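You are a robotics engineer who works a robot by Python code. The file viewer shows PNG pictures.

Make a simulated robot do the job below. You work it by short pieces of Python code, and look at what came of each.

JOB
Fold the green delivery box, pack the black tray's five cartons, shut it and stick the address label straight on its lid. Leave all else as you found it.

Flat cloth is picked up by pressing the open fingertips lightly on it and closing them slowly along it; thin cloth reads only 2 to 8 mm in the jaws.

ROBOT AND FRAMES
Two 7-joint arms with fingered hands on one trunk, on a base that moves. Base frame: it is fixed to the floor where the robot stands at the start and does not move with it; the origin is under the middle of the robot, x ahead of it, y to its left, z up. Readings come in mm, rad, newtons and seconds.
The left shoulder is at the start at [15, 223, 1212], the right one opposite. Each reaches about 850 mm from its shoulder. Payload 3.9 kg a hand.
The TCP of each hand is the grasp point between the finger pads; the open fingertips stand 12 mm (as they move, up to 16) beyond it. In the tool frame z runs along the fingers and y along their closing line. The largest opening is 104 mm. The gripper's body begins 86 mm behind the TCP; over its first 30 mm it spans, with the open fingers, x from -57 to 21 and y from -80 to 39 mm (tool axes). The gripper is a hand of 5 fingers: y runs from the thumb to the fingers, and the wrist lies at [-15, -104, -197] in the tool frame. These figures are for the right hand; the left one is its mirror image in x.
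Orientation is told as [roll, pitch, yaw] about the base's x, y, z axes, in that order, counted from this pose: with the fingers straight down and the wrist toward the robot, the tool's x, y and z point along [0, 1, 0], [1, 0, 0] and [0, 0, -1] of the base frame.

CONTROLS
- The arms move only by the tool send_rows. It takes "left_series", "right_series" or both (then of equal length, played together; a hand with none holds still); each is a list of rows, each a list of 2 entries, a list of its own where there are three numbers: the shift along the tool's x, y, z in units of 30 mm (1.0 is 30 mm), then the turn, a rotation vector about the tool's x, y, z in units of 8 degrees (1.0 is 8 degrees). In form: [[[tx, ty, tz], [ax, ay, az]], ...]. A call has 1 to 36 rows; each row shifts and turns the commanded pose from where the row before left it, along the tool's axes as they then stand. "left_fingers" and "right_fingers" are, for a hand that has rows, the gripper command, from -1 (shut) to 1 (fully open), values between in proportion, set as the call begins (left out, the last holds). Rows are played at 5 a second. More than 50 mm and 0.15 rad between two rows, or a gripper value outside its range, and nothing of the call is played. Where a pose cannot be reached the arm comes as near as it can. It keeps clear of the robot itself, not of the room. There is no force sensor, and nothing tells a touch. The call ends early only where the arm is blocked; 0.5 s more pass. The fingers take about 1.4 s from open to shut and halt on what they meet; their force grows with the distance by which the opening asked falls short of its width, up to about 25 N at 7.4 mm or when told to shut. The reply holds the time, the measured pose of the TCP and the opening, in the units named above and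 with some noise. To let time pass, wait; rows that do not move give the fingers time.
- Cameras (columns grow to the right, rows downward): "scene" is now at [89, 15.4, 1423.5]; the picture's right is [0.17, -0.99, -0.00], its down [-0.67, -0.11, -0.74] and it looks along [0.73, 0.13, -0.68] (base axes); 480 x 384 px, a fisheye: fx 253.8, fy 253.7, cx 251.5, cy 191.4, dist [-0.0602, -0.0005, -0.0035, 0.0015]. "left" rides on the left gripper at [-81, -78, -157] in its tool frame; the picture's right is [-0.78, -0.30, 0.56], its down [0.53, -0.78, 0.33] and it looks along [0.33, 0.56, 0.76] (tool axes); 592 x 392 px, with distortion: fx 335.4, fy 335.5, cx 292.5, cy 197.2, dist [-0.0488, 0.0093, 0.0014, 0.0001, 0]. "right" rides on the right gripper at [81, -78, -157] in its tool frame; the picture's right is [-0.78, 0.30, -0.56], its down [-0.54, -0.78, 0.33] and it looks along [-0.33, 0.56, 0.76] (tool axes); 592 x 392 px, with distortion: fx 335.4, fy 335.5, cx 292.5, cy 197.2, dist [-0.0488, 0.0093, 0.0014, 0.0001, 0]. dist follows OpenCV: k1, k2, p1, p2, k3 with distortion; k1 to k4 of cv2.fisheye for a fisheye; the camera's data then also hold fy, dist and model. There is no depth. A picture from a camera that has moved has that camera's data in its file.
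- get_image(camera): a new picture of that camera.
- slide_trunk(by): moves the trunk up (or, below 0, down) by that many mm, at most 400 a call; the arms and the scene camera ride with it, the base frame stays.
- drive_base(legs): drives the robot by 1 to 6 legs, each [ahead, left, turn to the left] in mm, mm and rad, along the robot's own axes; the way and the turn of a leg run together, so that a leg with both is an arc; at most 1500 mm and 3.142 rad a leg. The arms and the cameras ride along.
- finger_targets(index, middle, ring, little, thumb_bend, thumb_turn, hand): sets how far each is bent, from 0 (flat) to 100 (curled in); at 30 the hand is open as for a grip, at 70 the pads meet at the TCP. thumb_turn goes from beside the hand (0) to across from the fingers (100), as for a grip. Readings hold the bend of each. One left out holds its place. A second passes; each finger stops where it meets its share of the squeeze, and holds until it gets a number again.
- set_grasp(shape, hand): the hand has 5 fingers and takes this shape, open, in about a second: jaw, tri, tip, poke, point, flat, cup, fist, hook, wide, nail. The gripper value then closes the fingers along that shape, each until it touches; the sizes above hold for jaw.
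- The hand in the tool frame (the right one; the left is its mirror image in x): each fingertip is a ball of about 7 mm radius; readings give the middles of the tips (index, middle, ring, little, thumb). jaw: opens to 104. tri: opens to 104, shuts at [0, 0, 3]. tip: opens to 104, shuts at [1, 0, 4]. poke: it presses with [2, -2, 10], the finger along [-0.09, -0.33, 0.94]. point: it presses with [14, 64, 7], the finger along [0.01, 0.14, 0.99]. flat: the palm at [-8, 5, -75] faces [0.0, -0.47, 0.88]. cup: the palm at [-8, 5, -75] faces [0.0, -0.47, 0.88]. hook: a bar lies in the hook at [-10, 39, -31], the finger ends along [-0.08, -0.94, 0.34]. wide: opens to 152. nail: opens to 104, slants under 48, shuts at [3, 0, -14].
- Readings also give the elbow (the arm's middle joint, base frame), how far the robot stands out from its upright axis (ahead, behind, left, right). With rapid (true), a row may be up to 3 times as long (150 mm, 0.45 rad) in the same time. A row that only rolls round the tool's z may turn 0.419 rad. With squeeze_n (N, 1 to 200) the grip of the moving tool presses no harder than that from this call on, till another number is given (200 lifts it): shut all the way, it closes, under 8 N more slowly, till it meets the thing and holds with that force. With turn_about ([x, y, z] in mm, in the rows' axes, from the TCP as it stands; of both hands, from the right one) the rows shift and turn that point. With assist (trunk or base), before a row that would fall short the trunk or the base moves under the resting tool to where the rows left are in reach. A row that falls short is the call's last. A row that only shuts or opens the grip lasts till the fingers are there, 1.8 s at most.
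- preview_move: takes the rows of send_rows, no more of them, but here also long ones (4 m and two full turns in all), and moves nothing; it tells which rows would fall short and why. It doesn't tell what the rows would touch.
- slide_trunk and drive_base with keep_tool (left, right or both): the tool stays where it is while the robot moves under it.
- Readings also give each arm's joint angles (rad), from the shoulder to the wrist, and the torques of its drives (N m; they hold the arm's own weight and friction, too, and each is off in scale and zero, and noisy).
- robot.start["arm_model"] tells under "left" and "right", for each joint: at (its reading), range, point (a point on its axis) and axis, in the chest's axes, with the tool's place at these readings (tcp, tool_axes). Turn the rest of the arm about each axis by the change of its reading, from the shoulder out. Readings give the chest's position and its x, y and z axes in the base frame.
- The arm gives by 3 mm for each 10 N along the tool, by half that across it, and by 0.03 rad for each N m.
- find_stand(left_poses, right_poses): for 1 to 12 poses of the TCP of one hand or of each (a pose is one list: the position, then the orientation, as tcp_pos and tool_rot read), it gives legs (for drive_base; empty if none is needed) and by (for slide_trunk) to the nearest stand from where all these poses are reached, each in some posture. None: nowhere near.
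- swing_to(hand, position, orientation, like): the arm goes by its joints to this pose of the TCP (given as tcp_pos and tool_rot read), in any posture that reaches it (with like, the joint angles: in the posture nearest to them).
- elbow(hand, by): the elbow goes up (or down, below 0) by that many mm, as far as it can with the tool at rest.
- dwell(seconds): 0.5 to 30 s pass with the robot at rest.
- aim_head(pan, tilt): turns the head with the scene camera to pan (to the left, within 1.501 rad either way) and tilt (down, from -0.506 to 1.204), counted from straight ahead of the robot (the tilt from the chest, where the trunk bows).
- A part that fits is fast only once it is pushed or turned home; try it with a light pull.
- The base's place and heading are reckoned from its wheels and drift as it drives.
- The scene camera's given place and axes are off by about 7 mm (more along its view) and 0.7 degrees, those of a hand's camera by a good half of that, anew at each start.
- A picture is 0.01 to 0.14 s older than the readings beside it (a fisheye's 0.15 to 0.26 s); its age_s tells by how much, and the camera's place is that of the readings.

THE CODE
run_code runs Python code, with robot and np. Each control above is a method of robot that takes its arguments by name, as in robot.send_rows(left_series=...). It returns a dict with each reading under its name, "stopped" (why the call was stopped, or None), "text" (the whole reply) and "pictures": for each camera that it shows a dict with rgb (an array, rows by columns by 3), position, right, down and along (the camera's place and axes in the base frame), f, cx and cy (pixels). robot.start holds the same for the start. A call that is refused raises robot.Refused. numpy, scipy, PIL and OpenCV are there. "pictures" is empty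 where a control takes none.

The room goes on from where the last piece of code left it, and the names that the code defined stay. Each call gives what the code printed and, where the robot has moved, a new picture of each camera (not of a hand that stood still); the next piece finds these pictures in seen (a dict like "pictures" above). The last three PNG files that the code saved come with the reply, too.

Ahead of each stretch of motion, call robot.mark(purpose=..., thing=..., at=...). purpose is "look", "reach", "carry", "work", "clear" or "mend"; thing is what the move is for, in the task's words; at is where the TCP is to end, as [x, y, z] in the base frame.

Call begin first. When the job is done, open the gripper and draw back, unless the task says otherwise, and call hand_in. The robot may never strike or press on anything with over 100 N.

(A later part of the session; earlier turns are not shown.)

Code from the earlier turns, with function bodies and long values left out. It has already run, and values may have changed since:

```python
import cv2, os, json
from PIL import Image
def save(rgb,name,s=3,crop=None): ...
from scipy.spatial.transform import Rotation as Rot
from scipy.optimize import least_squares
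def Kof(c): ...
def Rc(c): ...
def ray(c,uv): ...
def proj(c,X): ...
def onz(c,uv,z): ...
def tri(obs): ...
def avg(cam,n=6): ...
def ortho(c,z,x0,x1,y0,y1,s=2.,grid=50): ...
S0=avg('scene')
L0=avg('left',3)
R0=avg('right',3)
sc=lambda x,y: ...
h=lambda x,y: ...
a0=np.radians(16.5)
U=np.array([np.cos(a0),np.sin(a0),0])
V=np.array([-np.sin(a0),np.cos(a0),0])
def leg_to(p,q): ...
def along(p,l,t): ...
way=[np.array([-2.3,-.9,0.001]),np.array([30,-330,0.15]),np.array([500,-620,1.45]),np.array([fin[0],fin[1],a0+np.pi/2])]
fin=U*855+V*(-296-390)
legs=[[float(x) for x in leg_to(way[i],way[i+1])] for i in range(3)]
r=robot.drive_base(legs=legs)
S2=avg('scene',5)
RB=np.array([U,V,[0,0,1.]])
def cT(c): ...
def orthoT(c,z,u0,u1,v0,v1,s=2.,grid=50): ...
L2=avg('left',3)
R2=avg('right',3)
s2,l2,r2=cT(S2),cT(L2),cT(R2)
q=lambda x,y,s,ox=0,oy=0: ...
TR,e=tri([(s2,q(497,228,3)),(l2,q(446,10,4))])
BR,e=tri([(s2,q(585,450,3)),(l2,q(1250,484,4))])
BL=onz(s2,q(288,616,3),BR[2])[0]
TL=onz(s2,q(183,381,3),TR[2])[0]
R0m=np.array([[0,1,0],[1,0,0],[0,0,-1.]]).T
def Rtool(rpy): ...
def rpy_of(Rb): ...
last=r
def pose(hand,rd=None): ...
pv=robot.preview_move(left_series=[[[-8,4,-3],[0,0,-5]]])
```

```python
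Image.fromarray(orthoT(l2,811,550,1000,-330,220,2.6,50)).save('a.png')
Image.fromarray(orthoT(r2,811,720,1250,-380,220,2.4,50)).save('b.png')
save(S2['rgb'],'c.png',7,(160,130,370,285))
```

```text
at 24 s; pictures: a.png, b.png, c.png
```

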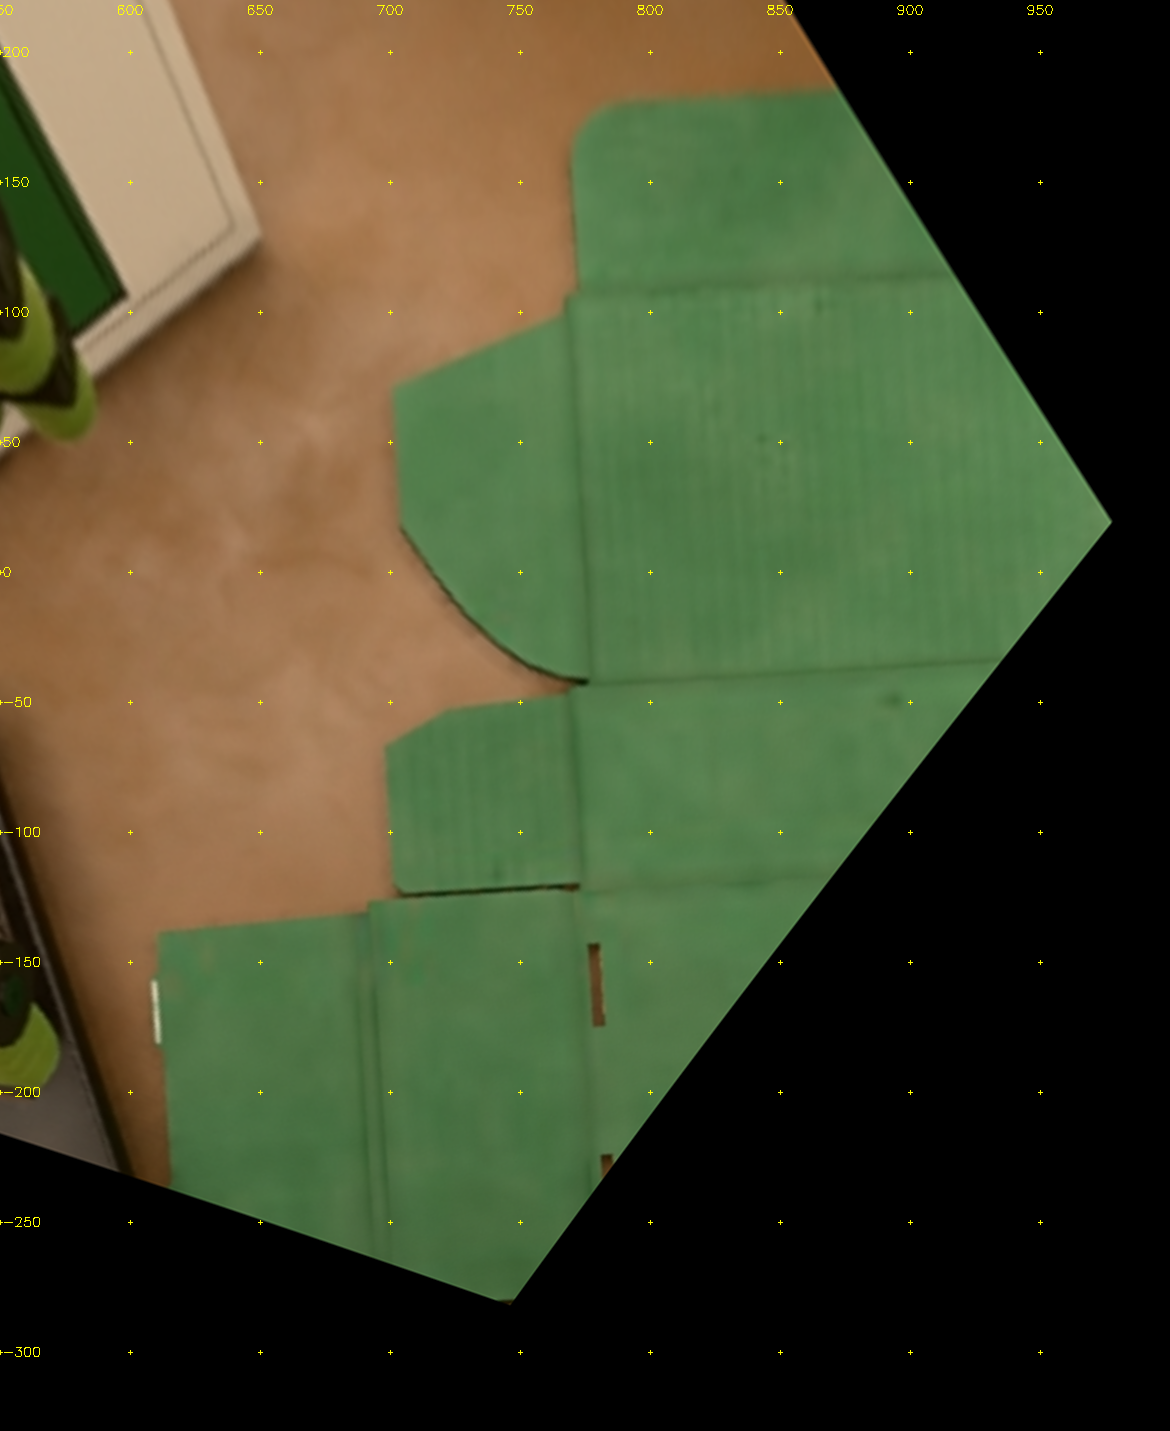

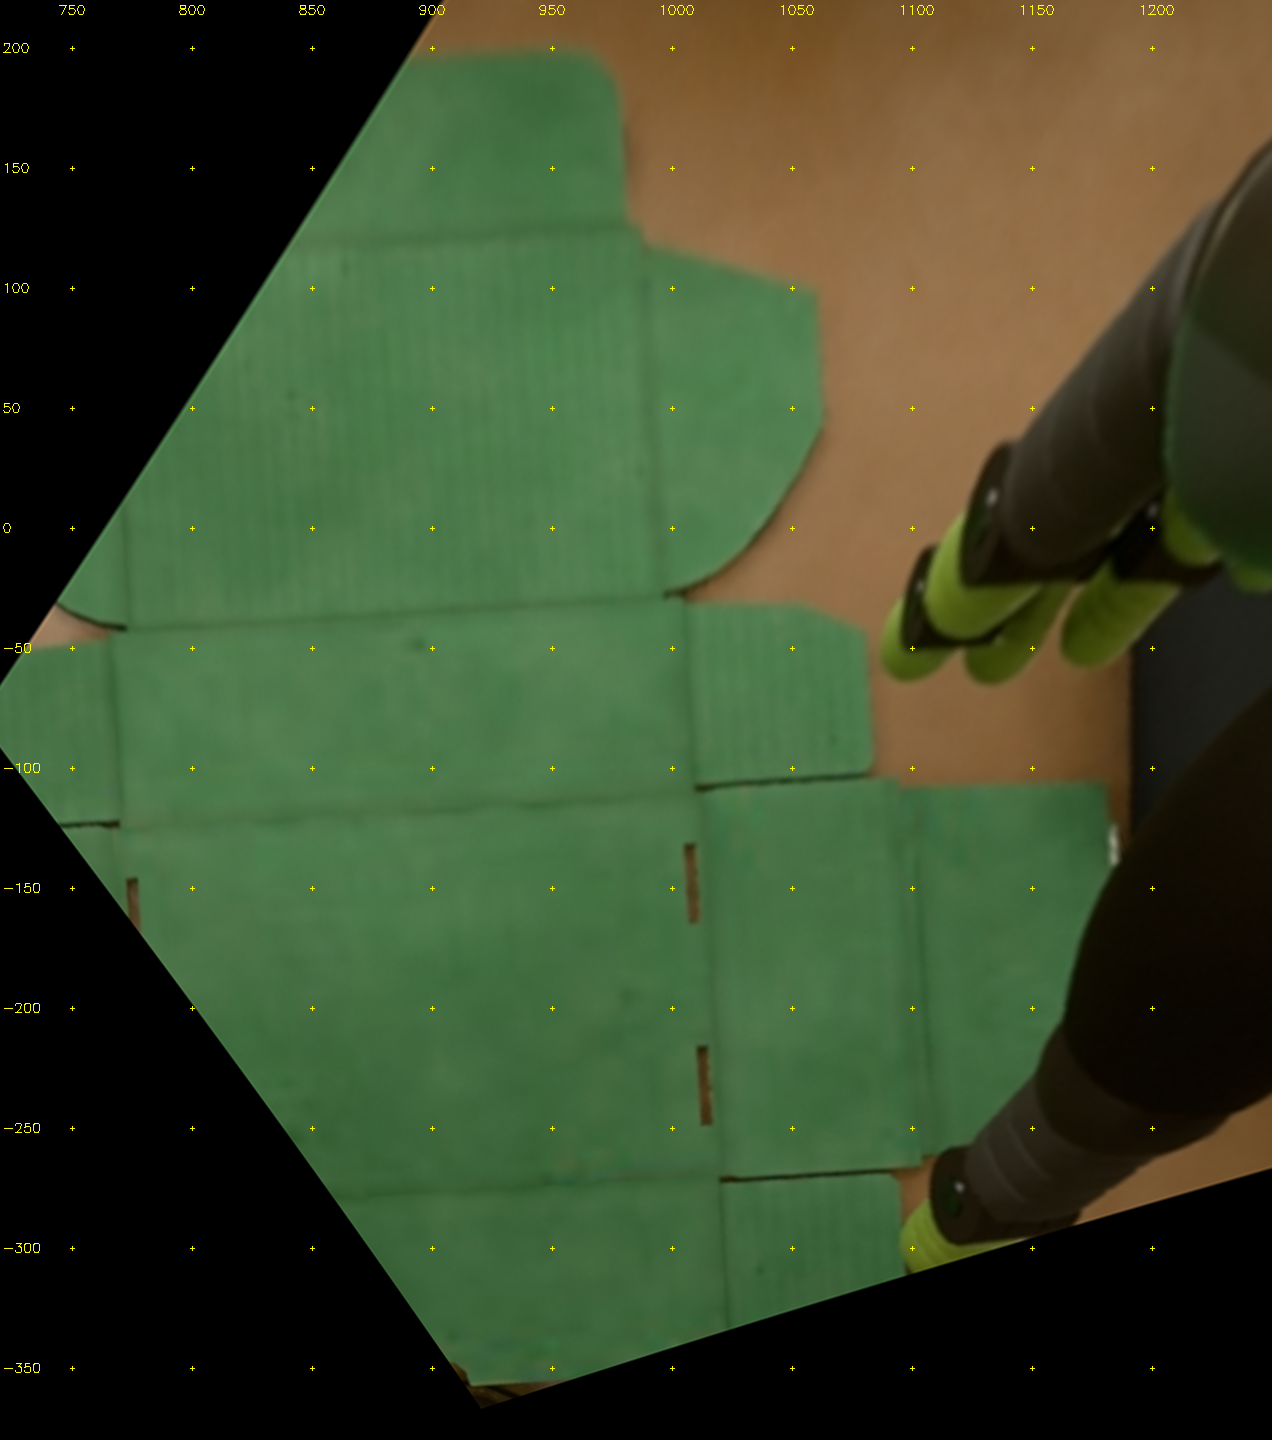

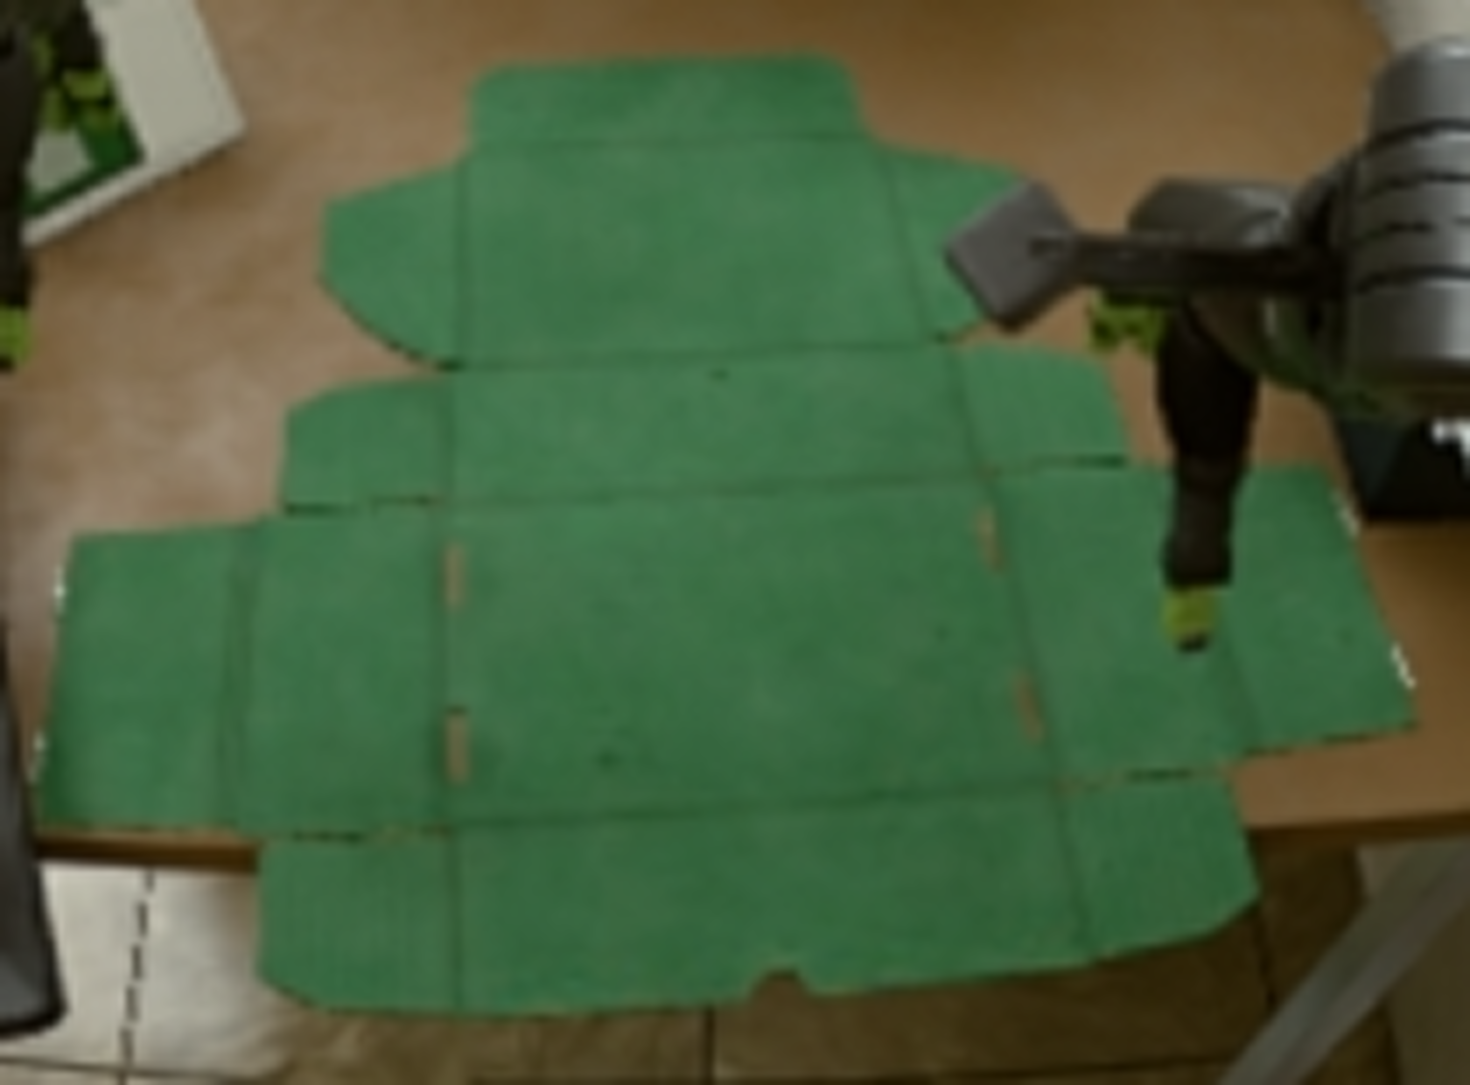

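```python
oL=lambda x,y:proj(l2,[550+x/2.6,220-y/2.6,811])[0]
oR=lambda x,y:proj(r2,[720+x/2.4,220-y/2.4,811])[0]
oS=lambda x,y:np.array(q(x,y,7,160,130))
o0=lambda x,y:proj(L0,[1300-y/2,500-x/2,811])[0]
oR0=lambda x,y:np.array(h(x,y)); oS0=lambda x,y:np.array(q(x,y,10,205,95))
s0,l0,r0=cT(S0),cT(L0),cT(R0)
OBS=[]
def add(cam,c,k,f,d):
    for n,xy in d.items(): OBS.append((cam,c,k,n,f(*xy)))
add('left',l2,1,oL,{'dnL':(588,682),'dfL':(393,387),'dcL':(400,527),'ecL':(385,746),'enL':(579,887),'sbfL':(594,944),'sbnL':(599,1025),'sffL':(607,1155),'ifL':(159,933),'ofL':(369,902),'sp1':(892,700),'sp2':(761,439)})
add('right',r2,1,oR,{'dnL':(127,628),'dnR':(664,595),'enL':(119,824),'enR':(696,789),'sbfL':(132,878),'sbfR':(690,844),'sbnR':(694,922),'sffR':(702,1046),'sfnR':(706,1124),'fnR':(720,1179),'dfR':(818,289),'dcR':(825,425),'ecR':(866,631),'ifR':(1106,782),'ofR':(898,779),'sp1':(417,644),'sp2':(293,395)})
add('scene',s2,1,oS,{'dnL':(463,365),'dnR':(937,340),'dfL':(326,204),'dcL':(322,275),'ecL':(288,410),'ecR':(1106,372),'enL':(445,499),'enR':(985,470),'sbcL':(455,574),'sfcL':(457,745),'sbcR':(989,538),'sfcR':(1029,707),'ifL':(74,538),'ifR':(1324,466),'inR':(1418,724),'fnL':(450,828),'fnR':(1057,788),'sp1':(720,373)})
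add('left',l0,0,o0,{'dnL':(660,1075),'dnR':(538,655),'dfL':(476,1275),'dcL':(576,1247),'dfR':(270,587),'dcR':(374,558),'ecL':(745,1219),'ecR':(529,485),'enL':(817,1046),'enR':(685,597),'sbfL':(857,1025),'sbnL':(919,1007),'sffL':(1014,976),'sfnL':(1076,960),'sbfR':(729,587),'sbnR':(789,570),'ifL':(925,1358),'ifR':(607,264),'sp1':(621,840),'sp2':(448,985)})
add('right',r0,0,oR0,{'ifL':(265,131),'inL':(568,264),'sffL':(541,7),'sfnL':(590,32),'fnL':(621,62)})
add('scene',s0,0,oS0,{'sbcL':(690,914),'sfcL':(897,902),'sbcR':(575,571),'sfcR':(772,560),'dnL':(358,935),'ifL':(679,1281),'inL':(1108,1238),'ifR':(468,390),'inR':(757,376),'ecL':(431,1097),'dfL':(32,1105)})
names=['dn','df','dc','ec','en','sbf','sbn','if','of','sp1','sp2']
init={'dn':(111,160),'df':(178,278),'dc':(178,222),'ec':(190,140),'en':(118,80),'sbf':(114,58),'sbn':(114,26),'if':(282,73),'of':(200,79),'sp1':(8,147),'sp2':(-38,250)}
def bpt(G,n):
    if n[:2]=='sp': return np.array(G[n])
    s=-1 if n[-1]=='L' else 1; n=n[:-1]
    if n in G: p=np.array(G[n])
    elif n=='sbc': p=(np.array(G['sbf'])+G['sbn'])/2
    elif n=='sfc': p=(np.array(G['sbf'])+G['sbn'])/2*[1,-1]
    else: p=np.array(G[{'sff':'sbn','sfn':'sbf','fn':'en','in':'if'}[n]])*[1,-1]
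    return p*[s,1]
def corr(c,d):
    R=Rc(c); e=dict(c); e['position']=c['position']+R.T@d[:3]
    R2_=(R.T@Rot.from_rotvec(d[3:6]).as_matrix()).T
    e['right'],e['down'],e['along']=R2_; return e
CI={'scene':0,'left':1,'right':2}
SG={'scene':np.r_[4,4,7,[np.radians(.45)]*3],'left':np.r_[2.5,2.5,4,[np.radians(.27)]*3]}; SG['right']=SG['left']
def unpack(x):
    C={k:x[6*i:6*i+6]*SG[k] for k,i in CI.items()}; z=x[18]; B=x[19:25].reshape(2,3)
    G={n:x[25+2*i:27+2*i] for i,n in enumerate(names)}; return C,z,B,G
def res(x):
    C,z,B,G=unpack(x); out=[x[:18]]
    for cam,c,k,n,uv in OBS:
        p=bpt(G,n); th=B[k,2]; X=[B[k,0]+np.cos(th)*p[0]-np.sin(th)*p[1],B[k,1]+np.sin(th)*p[0]+np.cos(th)*p[1],z]
        out.append((proj(corr(c,C[cam]),X)[0]-uv)/0.5)
    return np.concatenate(out)
x0=np.r_[np.zeros(18),811,887,-205,0,892,-198,.05,np.ravel([init[n] for n in names])]
sol=least_squares(res,x0,loss='soft_l1'); C,zb,B,G=unpack(sol.x)
print({k:np.r_[v[:3],np.degrees(v[3:])].round(2) for k,v in C.items()},zb,B[:,:2],np.degrees(B[:,2]),G)
rr=res(sol.x)[18:].reshape(-1,2)*.5; print('rms',np.sqrt((rr**2).mean()))
cov=np.linalg.inv(sol.jac.T@sol.jac); print('sd',np.sqrt(np.diag(cov))[18:25].round(2))
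def tips(hand,rd=None):
    rd=rd or last; p,R=pose(hand,rd); return p+np.array(rd[hand+'_fingertips'])@R.T
def drawtips(c,s=3,rd=None):
    im=cv2.resize(c['rgb'],None,fx=s,fy=s,interpolation=cv2.INTER_CUBIC)
    for hd in('left','right'):
        for X in tips(hd,rd):
            if (X-c['position'])@c['along']<20: continue
            uv=proj(c,X)[0]; rad=7*c['f']/np.linalg.norm(X-c['position'])
            cv2.circle(im,tuple(((uv+.5)*s-.5).round().astype(int).tolist()),int(rad*s),(255,0,0),1)
    return im
Image.fromarray(drawtips(corr(l2,C['left']),3)[380:,600:1200]).save('a.png')
Image.fromarray(drawtips(corr(r2,C['right']),3)[380:,600:1200]).save('b.png')
Image.fromarray(drawtips(corr(s2,C['scene']),7)[800:1700,950:2500]).save('c.png')
```

```text
{'scene': array([ 6.7, -1.5, 19.1,  0.1,  0.2,  0.1]), 'left': array([  1.8,  -0.6, -12.2,  -0.3,   0.4,   0.2]), 'right': array([-3.1, -2.3,  3.2,  0.1, -0.2,  0. ])} 832.9929174592597 [[ 856.8 -207.3]
 [ 893.6 -204.2]] [-0.1  3.5] {'dn': array([103.8, 150.7]), 'df': array([169.2, 263.1]), 'dc': array([169.3, 212.2]), 'ec': array([180.1, 131.8]), 'en': array([111.6,  75.4]), 'sbf': array([107.6,  54.2]), 'sbn': array([107.6,  24.1]), 'if': array([268.4,  68. ]), 'of': array([189.4,  74.6]), 'sp1': array([  7.7, 137.2]), 'sp2': array([-34.5, 235.9])}
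rms 0.35487854717437795
sd [7.8 9.2 3.8 0.  2.9 4.4 0. ]
at 24 s; pictures: a.png, b.png, c.png
```

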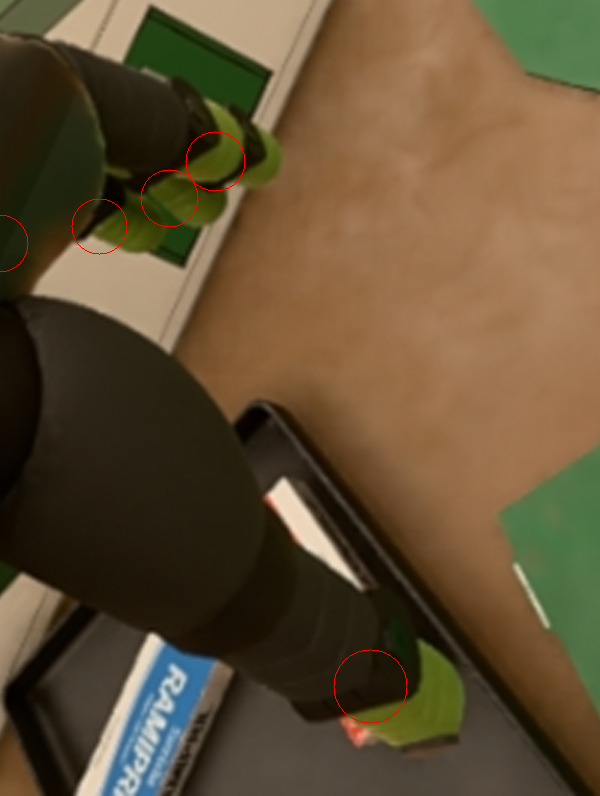

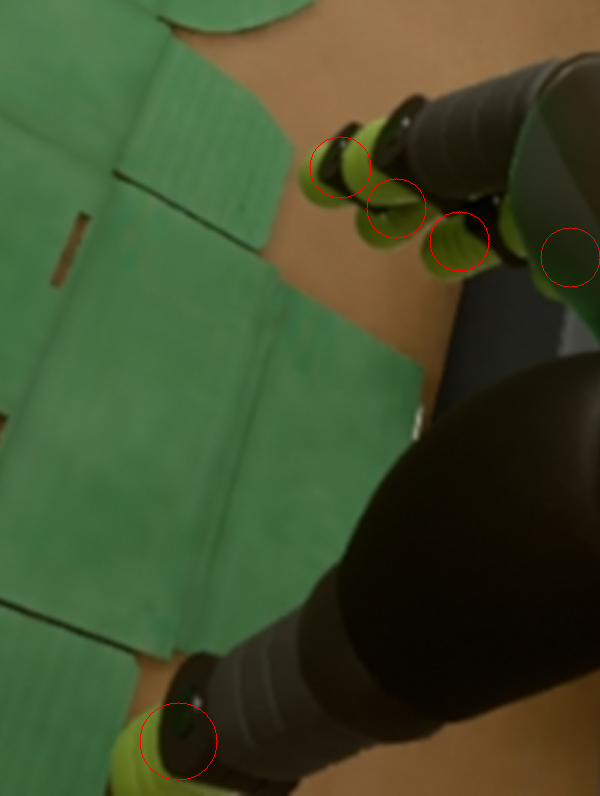

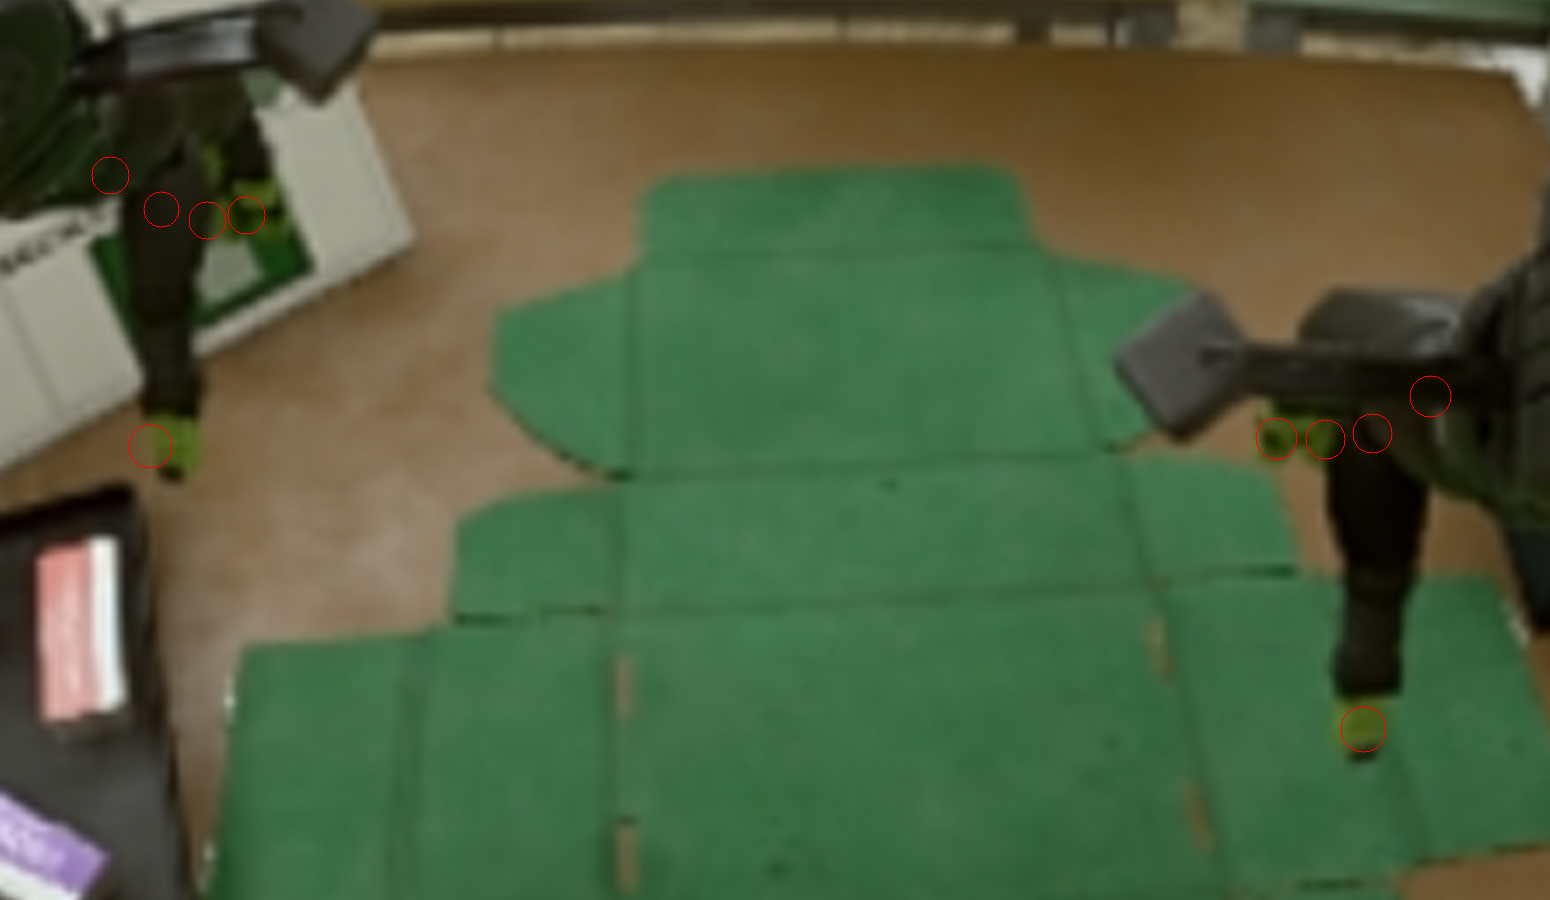

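```python
rd2=last
TIPO=[('scene',s2,'left',4,q(178+950,443+800,7),0.6),('scene',s2,'right',4,q(1360+950,727+800,7),0.6),('scene',s2,'right',0,q(1280+950,437+800,7),1),
 ('left',l2,'left',0,q(256+600,159+380,3),1),('right',r2,'right',0,q(326+600,181+380,3),1),
 ('left',l2,'left',1,q(200+600,200+380,3),1),('right',r2,'right',1,q(384+600,221+380,3),1),
 ('left',l2,'left',2,q(137+600,227+380,3),1),('right',r2,'right',2,q(447+600,254+380,3),1)]
def res2(x):
    C,z,B,G=unpack(x); off=x[-15:].reshape(5,3); out=[res(x[:-15]),off.ravel()/2.5]
    for cam,c,hd,i,uv,sg in TIPO:
        p,R=pose(hd,rd2); t=np.array(rd2[hd+'_fingertips'][i])+off[i]*([1,1,1] if hd=='right' else [-1,1,1])
        out.append((proj(corr(c,C[cam]),p+R@t)[0]-uv)/sg)
    return np.concatenate(out)
sol=least_squares(res2,np.r_[x0,np.zeros(15)]); C,zb,B,G=unpack(sol.x)
print({k:np.r_[v[:3],np.degrees(v[3:])].round(2).tolist() for k,v in C.items()},zb,B[:,:2],np.degrees(B[:,2]),G,sol.x[-15:])
rr=res(sol.x[:-15])[18:].reshape(-1,2)*.5; print('rms',np.sqrt((rr**2).mean()),res2(sol.x)[-18:])
cov=np.linalg.inv(sol.jac.T@sol.jac); print('sd',np.sqrt(np.diag(cov))[18:25].round(2))
for o,e in zip(OBS,rr):
    if np.abs(e).max()>.9: print(o[0],o[2],o[3],e)
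```

```text
{'scene': [3.56, -0.46, 14.42, 0.27, 0.19, -0.03], 'left': [-3.54, -1.04, -9.4, -0.34, 0.32, 0.19], 'right': [-3.2, -5.29, 3.59, 0.11, -0.27, -0.02]} 828.111725622761 [[ 868.6 -206.1]
 [ 891.1 -199.8]] [-0.   3.5] {'dn': array([105.5, 153.2]), 'df': array([172.1, 267.5]), 'dc': array([172.3, 215.9]), 'ec': array([183.2, 133.9]), 'en': array([113.6,  76.7]), 'sbf': array([109.4,  55. ]), 'sbn': array([109.4,  24.5]), 'if': array([272.9,  69.1]), 'of': array([192.6,  75.8]), 'sp1': array([  7.8, 139.5]), 'sp2': array([-35.1, 239.8])} [ 2.9 -0.9  1.7  1.8 -0.5  1.8  2.4 -0.8  2.2 -0.  -0.   0.   2.8  1.4 -0.2]
rms 0.3748706004246826 [-0.8  0.5 -0.1 -0.2 -0.8  1.6 -0.8  0.3  0.  -0.5  0.7 -0.3  0.9  0.3 -0.7 -0.1 -0.4  0.1]
sd [3.6 4.5 1.2 0.  0.7 2.1 0. ]
right 0 sfnL [-0.3  1.3]
right 0 fnL [ 0.3 -1. ]
scene 0 sbcL [-1.2  0.2]
scene 0 inL [-0.5 -1. ]
scene 0 ecL [ 0.3 -1.1]
scene 0 dfL [-0.4 -1.1]
at 24 s; pictures: none, as the robot has not moved
```

```python
CAL=C
def cam(p,name): 
    d=corr(cT(p),CAL[name]); d['name']=name; return d
s0c,l0c,r0c,s2c,l2c,r2c=cam(S0,'scene'),cam(L0,'left'),cam(R0,'right'),cam(S2,'scene'),cam(L2,'left'),cam(R2,'right')
TR,e=tri([(s2c,q(810,112,7,50,60)),(l2c,q(446,10,4))]); print('top right',TR,e)
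BR,e=tri([(s2c,q(1013,618,7,50,60)),(l2c,q(1250,484,4))]); print('bot right',BR,e)
BL=onz(s2c,q(326,1018,7,50,60),BR[2])[0]; print('bot left',BL, np.linalg.norm(BL-BR))
TL=onz(s2c,q(77,472,7,50,60),TR[2])[0]; print('top left',TL, np.linalg.norm(TL-TR))
print('orig TL',onz(s0c,q(85,820,8,85,150),TR[2]),'orig BL',onz(s0c,q(890,1262,8,85,150),BR[2]),'orig BR',onz(l0c,h(690,531),BR[2]))
ZT=826
print('table corner then',onz(s0c,sc(1332,1003),ZT),'now',onz(s2c,q(250,1272,7,50,60),ZT))
print('table far corner then',onz(s0c,q(733,241,10,205,95),ZT),'now',onz(s2c,q(1204,725,3),ZT))
print('tray then',onz(s0c,[sc(607,720),sc(1150,672),sc(1232,935),sc(612,1012)],ZT+15))
print('tray now',onz(s2c,[q(x,y,7,50,60) for x,y in[(733,862),(838,1515),(400,1600),(385,962)]],ZT+15))
TRAY0=onz(s0c,[sc(607,720),sc(1150,672),sc(1232,935),sc(612,1012)],ZT+15)
print('tray rim corner', tri([(s2c,q(728,866,7,50,60)),(l2c,q(265+600,402+380,3))]), tri([(s2c,q(389,964,7,50,60)),(l2c,q(5+600,697+380,3))]))
print('tray rim then',tri([(s0c,sc(612,722)),(l0c,h(922,768))]))
```

```text
top right [ 558.9  227.7 1080.8] [array([ 0.7, -0.2]), array([-1.2,  1.9])]
bot right [659.   86.6 853. ] [array([ 0., -0.]), array([-0.1,  0.1])]
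bot left [ 358.2 -167.1  853. ] 393.523399395825
top left [ 235.2  -28.8 1080.8] 413.0165862356919
orig TL [[ 335.5  241.8 1080.8]] orig BL [[326.1  90.3 853. ]] orig BR [[728.5  88.9 853. ]]
table corner then [[ 329.8 -292.2  826. ]] now [[ 343.3 -288.1  826. ]]
table far corner then [[1298.1 -297.   826. ]] now [[1297.5 -290.2  826. ]]
tray then [[ 562.6   78.3  841. ]
 [ 560.7 -245.4  841. ]
 [ 375.9 -242.7  841. ]
 [ 373.2   76.2  841. ]]
tray now [[ 545.5  -64.7  841. ]
 [ 652.3 -372.5  841. ]
 [ 478.6 -428.6  841. ]
 [ 370.5 -124.   841. ]]
tray rim corner (array([543.3, -64.4, 837.3]), [array([0.4, 0.1]), array([-1.2,  0.4])]) (array([ 369.1, -121.1,  836.2]), [array([-0.1, -0. ]), array([0.2, 0. ])])
tray rim then (array([560.6,  75.4, 841.4]), [array([-0., -0.]), array([ 0.1, -0.1])])
at 24 s; pictures: none, as the robot has not moved
```

```python
def boardpts(u,v,th,w,hh,tl,z):
    a=np.array([np.cos(th),np.sin(th),0]); n=np.array([-np.sin(th),np.cos(th),0]); o=np.array([u,v,z]); up=n*np.sin(tl)+np.array([0,0,np.cos(tl)])
    return {'BL':o-a*w/2,'BR':o+a*w/2,'TL':o-a*w/2+up*hh,'TR':o+a*w/2+up*hh}
SO=[(1,s2c,'TR',q(810,112,7,50,60)),(1,l2c,'TR',q(446,10,4)),(1,s2c,'BR',q(1013,618,7,50,60)),(1,l2c,'BR',q(1250,484,4)),(1,s2c,'BL',q(326,1018,7,50,60)),(1,s2c,'TL',q(77,472,7,50,60)),
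    (0,s0c,'TL',q(85,820,8,85,150)),(0,s0c,'BL',q(890,1262,8,85,150)),(0,l0c,'BR',h(690,531))]
def rs(x):
    return np.r_[np.concatenate([proj(c,boardpts(*x[3*k:3*k+3],*x[6:10])[n])[0]-uv for k,c,n,uv in SO]),(x[9]-829)/3]
s=least_squares(rs,[540,100,0,480,-10,.7,420,300,.5,829]); ST=s.x
print(ST[:2],np.degrees(ST[2]),ST[3:5],np.degrees(ST[5]),ST[6:8],np.degrees(ST[8]),ST[9],s.fun)
print(boardpts(*ST[:3],*ST[6:])); print(boardpts(*ST[3:6],*ST[6:]))
```

```text
[542.   95.5] 0.2128680813827006 [493.5 -18.2] 38.89887106312617 [412.2 292.3] 30.092937451109254 828.802640772653 [ 1.3 -0.2 -0.4  0.4  0.7  0.8 -0.2 -0.3 -0.7 -0.3  0.3  0.4  0.  -0.2  0.1 -0.   0.1  0.2 -0.1]
{'BL': array([335.9,  94.7, 828.8]), 'BR': array([748.1,  96.2, 828.8]), 'TL': array([ 335.4,  241.3, 1081.7]), 'TR': array([ 747.5,  242.8, 1081.7])}
{'BL': array([ 333.1, -147.6,  828.8]), 'BR': array([653.9, 111.2, 828.8]), 'TL': array([ 241.1,  -33.6, 1081.7]), 'TR': array([ 561.9,  225.2, 1081.7])}
at 24 s; pictures: none, as the robot has not moved
```

```python
from scipy.spatial.transform import Slerp
from scipy.interpolate import PchipInterpolator
CMD={}
def sync(*hs):
    for hd in hs or('left','right'): CMD[hd]=pose(hd)
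sync()
RD=np.array([[-1,0,0],[0,1,0],[0,0,-1.]])   # fingers down, y away from the robot (table frame)
def Rz(d): return Rot.from_euler('z',d,degrees=True).as_matrix()
def Rx(d): return Rot.from_euler('x',d,degrees=True).as_matrix()
def Ry(d): return Rot.from_euler('y',d,degrees=True).as_matrix()
def ori(yaw=0,fwd=0,side=0): return Rz(yaw)@Rx(fwd)@Ry(side)@RD   # fwd>0: fingers point away from the robot; side>0: fingers point to the left
def toB(p): return [float(x) for x in RB.T@np.array(p,float)]
def mark(purpose,thing,p): robot.mark(purpose=purpose,thing=thing,at=toB(p))
def dense(start,wps,smooth=True):
    P_=[np.array(start[0],float)]+[np.array(w[0],float) for w in wps]; R_=[start[1]]
    for w in wps: R_.append(w[1] if w[1] is not None else R_[-1])
    return np.array(P_),Rot.from_matrix(np.array(R_))
def timing(start,wps,v=30,w=6):
    P_,R_=dense(start,wps); d=[]
    for i,wp in enumerate(wps):
        vv=wp[2] if len(wp)>2 else v
        d.append(max(np.linalg.norm(P_[i+1]-P_[i])/vv,np.degrees((R_[i].inv()*R_[i+1]).magnitude())/w,1e-3))
    return np.array(d)
def sample(start,wps,d,n,smooth=True):
    P_,R_=dense(start,wps); t=np.r_[0,np.cumsum(d)]; s=np.linspace(0,1,n+1)[1:]
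    e=min(1.2/n,.5); f=np.where(s<e,s*s/(2*e),np.where(s>1-e,1-e-(1-s)**2/(2*e),s-e/2))/(1-e)
    tt=np.clip(f*t[-1],0,t[-1])
    Pp=PchipInterpolator(t,P_)(tt) if smooth and len(wps)>1 else np.c_[[np.interp(tt,t,P_[:,k]) for k in range(3)]].T
    return list(zip(Pp,Slerp(t,R_)(tt).as_matrix()))
def rows_of(start,ps):
    p,R=start; out=[]
    for p2,R2_ in ps:
        out.append([(R.T@(p2-p)/30).tolist(),(np.degrees(Rot.from_matrix(R.T@R2_).as_rotvec())/8).tolist()]); p,R=p2,R2_
    return out
def plan(L=None,R=None,v=30,w=6,smooth=True):
    W={k:x for k,x in(('left',L),('right',R)) if x}
    D={k:timing(CMD[k],x,v,w) for k,x in W.items()}
    if len(W)==2 and len(L)==len(R): m=np.maximum(D['left'],D['right']); D={k:m for k in W}
    n=int(np.ceil(max(d.sum() for d in D.values())+1.0))
    while True:
        PS={k:sample(CMD[k],W[k],D[k],n,smooth) for k in W}; RW={k:rows_of(CMD[k],PS[k]) for k in W}
        if all(np.linalg.norm(a)*30<49 and np.linalg.norm(b)*8<8.4 for k in W for a,b in RW[k]): return PS,RW
        n+=1
def pv(L=None,R=None,**k):
    PS,RW=plan(L,R,**k); n=len(next(iter(RW.values())))
    if n>36:
        idx=np.linspace(0,n-1,36).round().astype(int); RW={h_:rows_of(CMD[h_],[PS[h_][i] for i in idx]) for h_ in PS}
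    t=robot.preview_move(**{h_+'_series':x for h_,x in RW.items()})['text']; print(n,'rows:',[l for l in t.split('\n') if 'fingertips' not in l]); return t
LOG=[]
def report(hs=('left','right')):
    for hd in hs:
        p,R=pose(hd); e=np.degrees(Rot.from_matrix(R@CMD[hd][1].T).as_rotvec())
        print(hd,'at',p,'err',p-CMD[hd][0],'rot err',e,'w',last[hd+'_width'],'elbow',RB@np.array(last[hd+'_elbow']),'tq',last[hd+'_joint torques'])
def go(L=None,R=None,lf=None,rf=None,sq=None,quiet=False,**k):
    global last
    PS,RW=plan(L,R,**k); n=len(next(iter(RW.values()))); nc=int(np.ceil(n/36)); cut=np.linspace(0,n,nc+1).round().astype(int)
    for a,b in zip(cut[:-1],cut[1:]):
        kw={h_+'_series':x[a:b] for h_,x in RW.items()}
        if a==0:
            if lf is not None: kw['left_fingers']=lf
            if rf is not None: kw['right_fingers']=rf
            if sq is not None: kw['squeeze_n']=sq
        last=robot.send_rows(**kw)
        for h_ in PS: CMD[h_]=PS[h_][b-1]
        extra=[k_ for k_ in last if k_ not in robot.start and k_!='pictures']
        if last['stopped'] or extra:
            print('STOP/EXTRA',last['stopped'],{k_:last[k_] for k_ in extra})
            if last['stopped']: report(PS.keys()); return False
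    if not quiet: report(PS.keys())
    return True
def grip(lf=None,rf=None,sq=None,n=1):
    global last
    kw={}
    if lf is not None: kw.update(left_series=[[[0,0,0],[0,0,0]]]*n,left_fingers=lf)
    if rf is not None: kw.update(right_series=[[[0,0,0],[0,0,0]]]*n,right_fingers=rf)
    if sq: kw['squeeze_n']=sq
    last=robot.send_rows(**kw); report([h_ for h_,x in(('left',lf),('right',rf)) if x is not None])
def shot(name,n=3): 
    c=cam(avg(name,n),name); c['rd']={k:v for k,v in last.items() if k not in('pictures','text')}; LOG.append(c); return c
for nm,o in [('yellow1',[(s0c,q(839,236,3)),(s2c,q(1352,603,3))]),('shelf',[(s0c,q(783,197,3)),(s2c,q(1322,462,3))]),('spray',[(s0c,q(645,147,3)),(s2c,q(1357,290,3))]),('counter',[(s0c,q(505,322,3)),(s2c,q(1085,322,3))])]:
    print(nm,tri(o))
def fs(hand,poses): 
    x=robot.find_stand(**{hand+'_poses':[toB(p)+[float(a) for a in rpy_of(RB.T@R)] for p,R in poses]}); print(x['text'])
fs('left',[([407,89,1066],ori(39)),([547,232,1066],ori(0))])
```

```text
yellow1 (array([1345. , -306.3, 1040.6]), [array([0.2, 0.4]), array([ 0.4, -0.8])])
shelf (array([1323.2, -207.4, 1112.7]), [array([0.7, 1.5]), array([ 1.2, -3. ])])
spray (array([1532.4,   20.2, 1185.4]), [array([0.1, 0.3]), array([ 0.1, -0.4])])
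counter (array([1312.9,  273.6,  934.4]), [array([0.1, 0.3]), array([ 0.2, -0.4])])
legs: [[300.0, 0.0, 0.0]]
by: 0.0
at 24 s; pictures: scene
```

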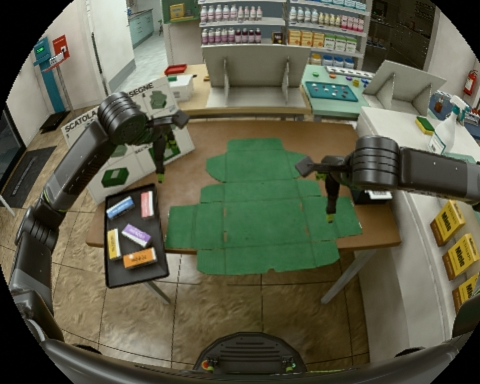

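```python
AM=robot.start['arm_model']
def chest(rd=None):
    rd=rd or last; return RB@np.array(rd['chest position']), RB@np.array(rd['chest axes']).T
def fk(hand,qv,ch=None):
    m=AM[hand]; cp,cR=ch or chest(); R=np.eye(3); t=np.zeros(3); pts=[]; axs=[]
    for i in range(7):
        p=np.array(m['point'][i]); a=np.array(m['axis'][i]); a=a/np.linalg.norm(a)
        pts.append(R@p+t); axs.append(R@a)
        Ri=Rot.from_rotvec(a*(qv[i]-m['at'][i])).as_matrix(); t=R@(p-Ri@p)+t; R=R@Ri
    T=np.array(m['tool_axes']).T; u_,_,vt=np.linalg.svd(T); T=u_@vt
    return cp+cR@(R@np.array(m['tcp'])+t), cR@R@T, cp+np.array(pts)@cR.T, np.array(axs)@cR.T
def ik(hand,p,R,q0=None,ch=None,it=60):
    qv=np.array(q0 if q0 is not None else last[hand+'_joint angles'],float); rg=np.array(AM[hand]['range']); ch=ch or chest()
    for _ in range(it):
        P_,R_,pts,axs=fk(hand,qv,ch); e=np.r_[(p-P_)/300,Rot.from_matrix(R@R_.T).as_rotvec()]
        if np.linalg.norm(e)<1e-3: break
        J=np.r_[np.cross(axs,P_-pts).T/300,axs.T]; wgt=np.ones(7)
        for k in range(3):
            dq=wgt*((J*wgt).T@np.linalg.solve((J*wgt)@(J*wgt).T+2e-3*np.eye(6),e)); dq*=min(1,.25/np.abs(dq).max())
            bad=((qv+dq<rg[:,0]+.03)&(dq<0))|((qv+dq>rg[:,1]-.03)&(dq>0))
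            if not bad.any(): break
            wgt[bad]=0
        qv=np.clip(qv+dq,rg[:,0]+.02,rg[:,1]-.02)
    P_,R_,pts,_=fk(hand,qv,ch)
    return qv,np.linalg.norm(P_-p),np.degrees(Rot.from_matrix(R@R_.T).magnitude()),pts
def simpath(hand,wps,ch=None,q0=None,start=None,show=True):
    st=start or CMD[hand]; qv=q0
    for w_ in wps:
        d=timing(st,[w_],60,15); n=int(np.ceil(d.sum()))+1; worst=0
        for p,R in sample(st,[w_],d,n):
            qv,ep,er,pts=ik(hand,p,R,qv,ch); worst=max(worst,ep)
        st=(p,R)
        if show: print(hand,np.array(w_[0],float),'err %.0f/%.0f worst %.0f'%(ep,er,worst),'elbow',pts[3].round(),'wrist',pts[5].round(),'q',qv.round(2).tolist())
    return qv
for hd in('left','right'): print(fk(hd,last[hd+'_joint angles'])[0],pose(hd)[0],fk(hd,last[hd+'_joint angles'])[2][3])
cp,cR=chest(); print(cp)
for du,dv in[(0,180),(-40,190),(-60,200),(0,220)]:
    d=np.array([du,dv,0]); print(d)
    simpath('left',[([407,89,1130],ori(39)),([407,89,1066],ori(39)),([547,232,1066],ori(0))],ch=(cp+d,cR),start=(CMD['left'][0]+d,CMD['left'][1]))
```

```text
[ 651.  -157.4 1020.1] [ 649.3 -156.8 1020. ] [ 416.5 -431.7 1093.6]
[1015.7 -247.4  993.2] [1014.9 -246.5  991.9] [1314.8 -450.3 1219.1]
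[ 843.1 -701.1 1211.4]
[  0 180   0]
left [ 407.   89. 1130.] err 0/0 worst 0 elbow [ 389. -251. 1171.] wrist [ 461.   -2. 1327.] q [1.35, 0.83, -0.76, 1.35, 0.67, -1.74, 0.83]
left [ 407.   89. 1066.] err 0/0 worst 0 elbow [ 381. -267. 1141.] wrist [ 461.   -2. 1263.] q [1.2, 0.87, -0.76, 1.4, 0.66, -1.64, 0.9]
left [ 547.  232. 1066.] err 0/0 worst 0 elbow [ 523. -168. 1194.] wrist [ 532.  127. 1263.] q [1.49, 0.36, -0.83, 0.56, 0.84, -1.2, 0.09]
[-40 190   0]
left [ 407.   89. 1130.] err 0/0 worst 0 elbow [ 356. -236. 1166.] wrist [ 461.   -2. 1327.] q [1.34, 0.81, -0.77, 1.45, 0.67, -1.82, 0.92]
left [ 407.   89. 1066.] err 0/0 worst 0 elbow [ 347. -252. 1136.] wrist [ 461.   -2. 1263.] q [1.19, 0.84, -0.78, 1.51, 0.65, -1.72, 0.99]
left [ 547.  232. 1066.] err 0/0 worst 0 elbow [ 481. -159. 1179.] wrist [ 532.  127. 1263.] q [1.44, 0.36, -0.85, 0.74, 0.81, -1.26, 0.23]
[-60 200   0]
left [ 407.   89. 1130.] err 0/0 worst 0 elbow [ 338. -224. 1163.] wrist [ 461.   -2. 1327.] q [1.33, 0.8, -0.77, 1.52, 0.67, -1.87, 0.98]
left [ 407.   89. 1066.] err 0/0 worst 0 elbow [ 329. -241. 1133.] wrist [ 461.   -2. 1263.] q [1.18, 0.84, -0.78, 1.58, 0.65, -1.76, 1.04]
left [ 547.  232. 1066.] err 0/0 worst 0 elbow [ 457. -151. 1171.] wrist [ 532.  127. 1263.] q [1.42, 0.38, -0.87, 0.85, 0.8, -1.3, 0.31]
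[  0 220   0]
left [ 407.   89. 1130.] err 0/0 worst 0 elbow [ 366. -238. 1163.] wrist [ 461.   -2. 1327.] q [1.28, 0.94, -0.71, 1.54, 0.73, -1.81, 0.89]
left [ 407.   89. 1066.] err 0/0 worst 0 elbow [ 358. -257. 1137.] wrist [ 461.   -2. 1263.] q [1.12, 0.98, -0.72, 1.59, 0.72, -1.69, 0.96]
left [ 547.  232. 1066.] err 0/0 worst 0 elbow [ 473. -152. 1160.] wrist [ 532.  127. 1263.] q [1.37, 0.52, -0.82, 0.96, 0.85, -1.33, 0.26]
at 24 s; pictures: none, as the robot has not moved
```

```python
def basepose():
    x,y,th=last['robot x, y, heading']; return RB@np.array([x,y,0]), th-a0
def drive(du,dv,**k):
    global last
    p,th=basepose(); last=robot.drive_base(legs=[[float(du*np.cos(th)+dv*np.sin(th)),float(-du*np.sin(th)+dv*np.cos(th)),float(np.pi/2-th)]],**k)
    print('base',basepose(),last['stopped'],{k_:last[k_] for k_ in last if k_ not in robot.start}); sync()
mark('mend','instruction stand',[407,89,1125])
drive(-50,180)
pv(L=[([520,40,1115],ori(18)),([407,89,1125],ori(39))])
```

```text
base (array([ 787.3, -499.9,    0. ]), np.float64(1.5730206734209355)) None {}
10 rows: ['every row is in reach']
at 26 s; pictures: scene, right, left
```

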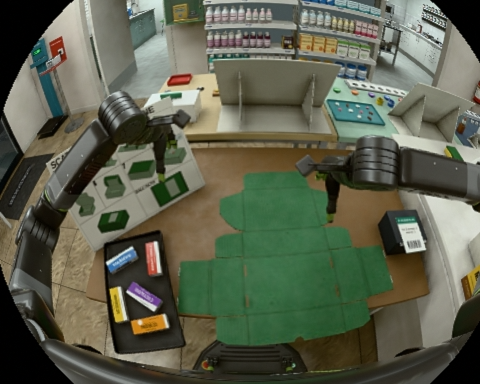

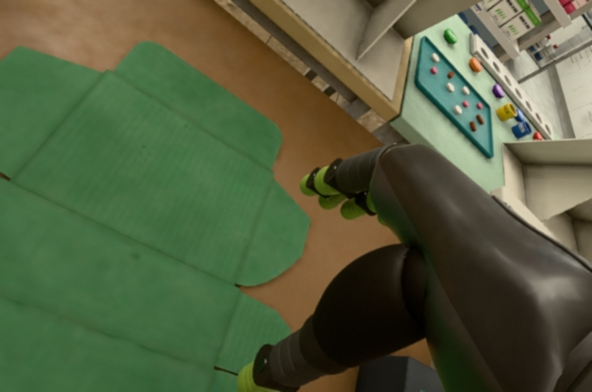

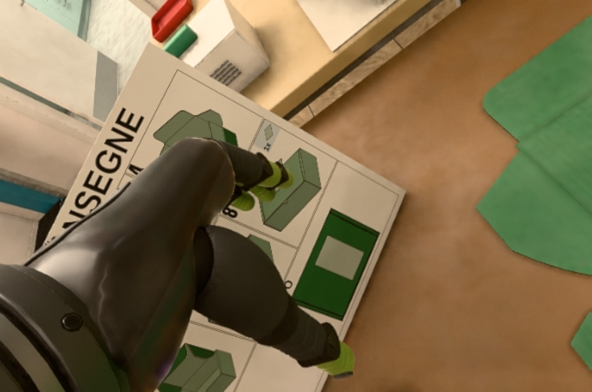

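```python
s3,l3,r3=shot('scene',4),shot('left'),shot('right')
def overlay(c,polys,s=3,col=(255,0,0),im=None,tipsrd=None):
    if im is None: im=cv2.resize(c['rgb'],None,fx=s,fy=s,interpolation=cv2.INTER_CUBIC)
    for pl in polys:
        pl=np.array(pl,float); pts=np.concatenate([np.linspace(pl[i],pl[i+1],12) for i in range(len(pl)-1)])
        qc=(pts-c['position'])@Rc(c).T; ok=qc[:,2]>(0.5 if c['model']!='fisheye' else 0.1)*np.linalg.norm(qc,axis=1)
        uv=((proj(c,pts)+.5)*s-.5)
        for i in range(len(uv)-1):
            if ok[i] and ok[i+1]: cv2.line(im,tuple(uv[i].round().astype(int).tolist()),tuple(uv[i+1].round().astype(int).tolist()),col,1,cv2.LINE_AA)
    return im
b=boardpts(*ST[3:6],*ST[6:]); pl=[[b[k] for k in('BL','BR','TR','TL','BL')]]
Image.fromarray(overlay(l3,pl,2.5)).save('a.png'); Image.fromarray(overlay(s3,pl,3)).save('b.png')
```

```text
at 26 s; pictures: a.png, b.png
```

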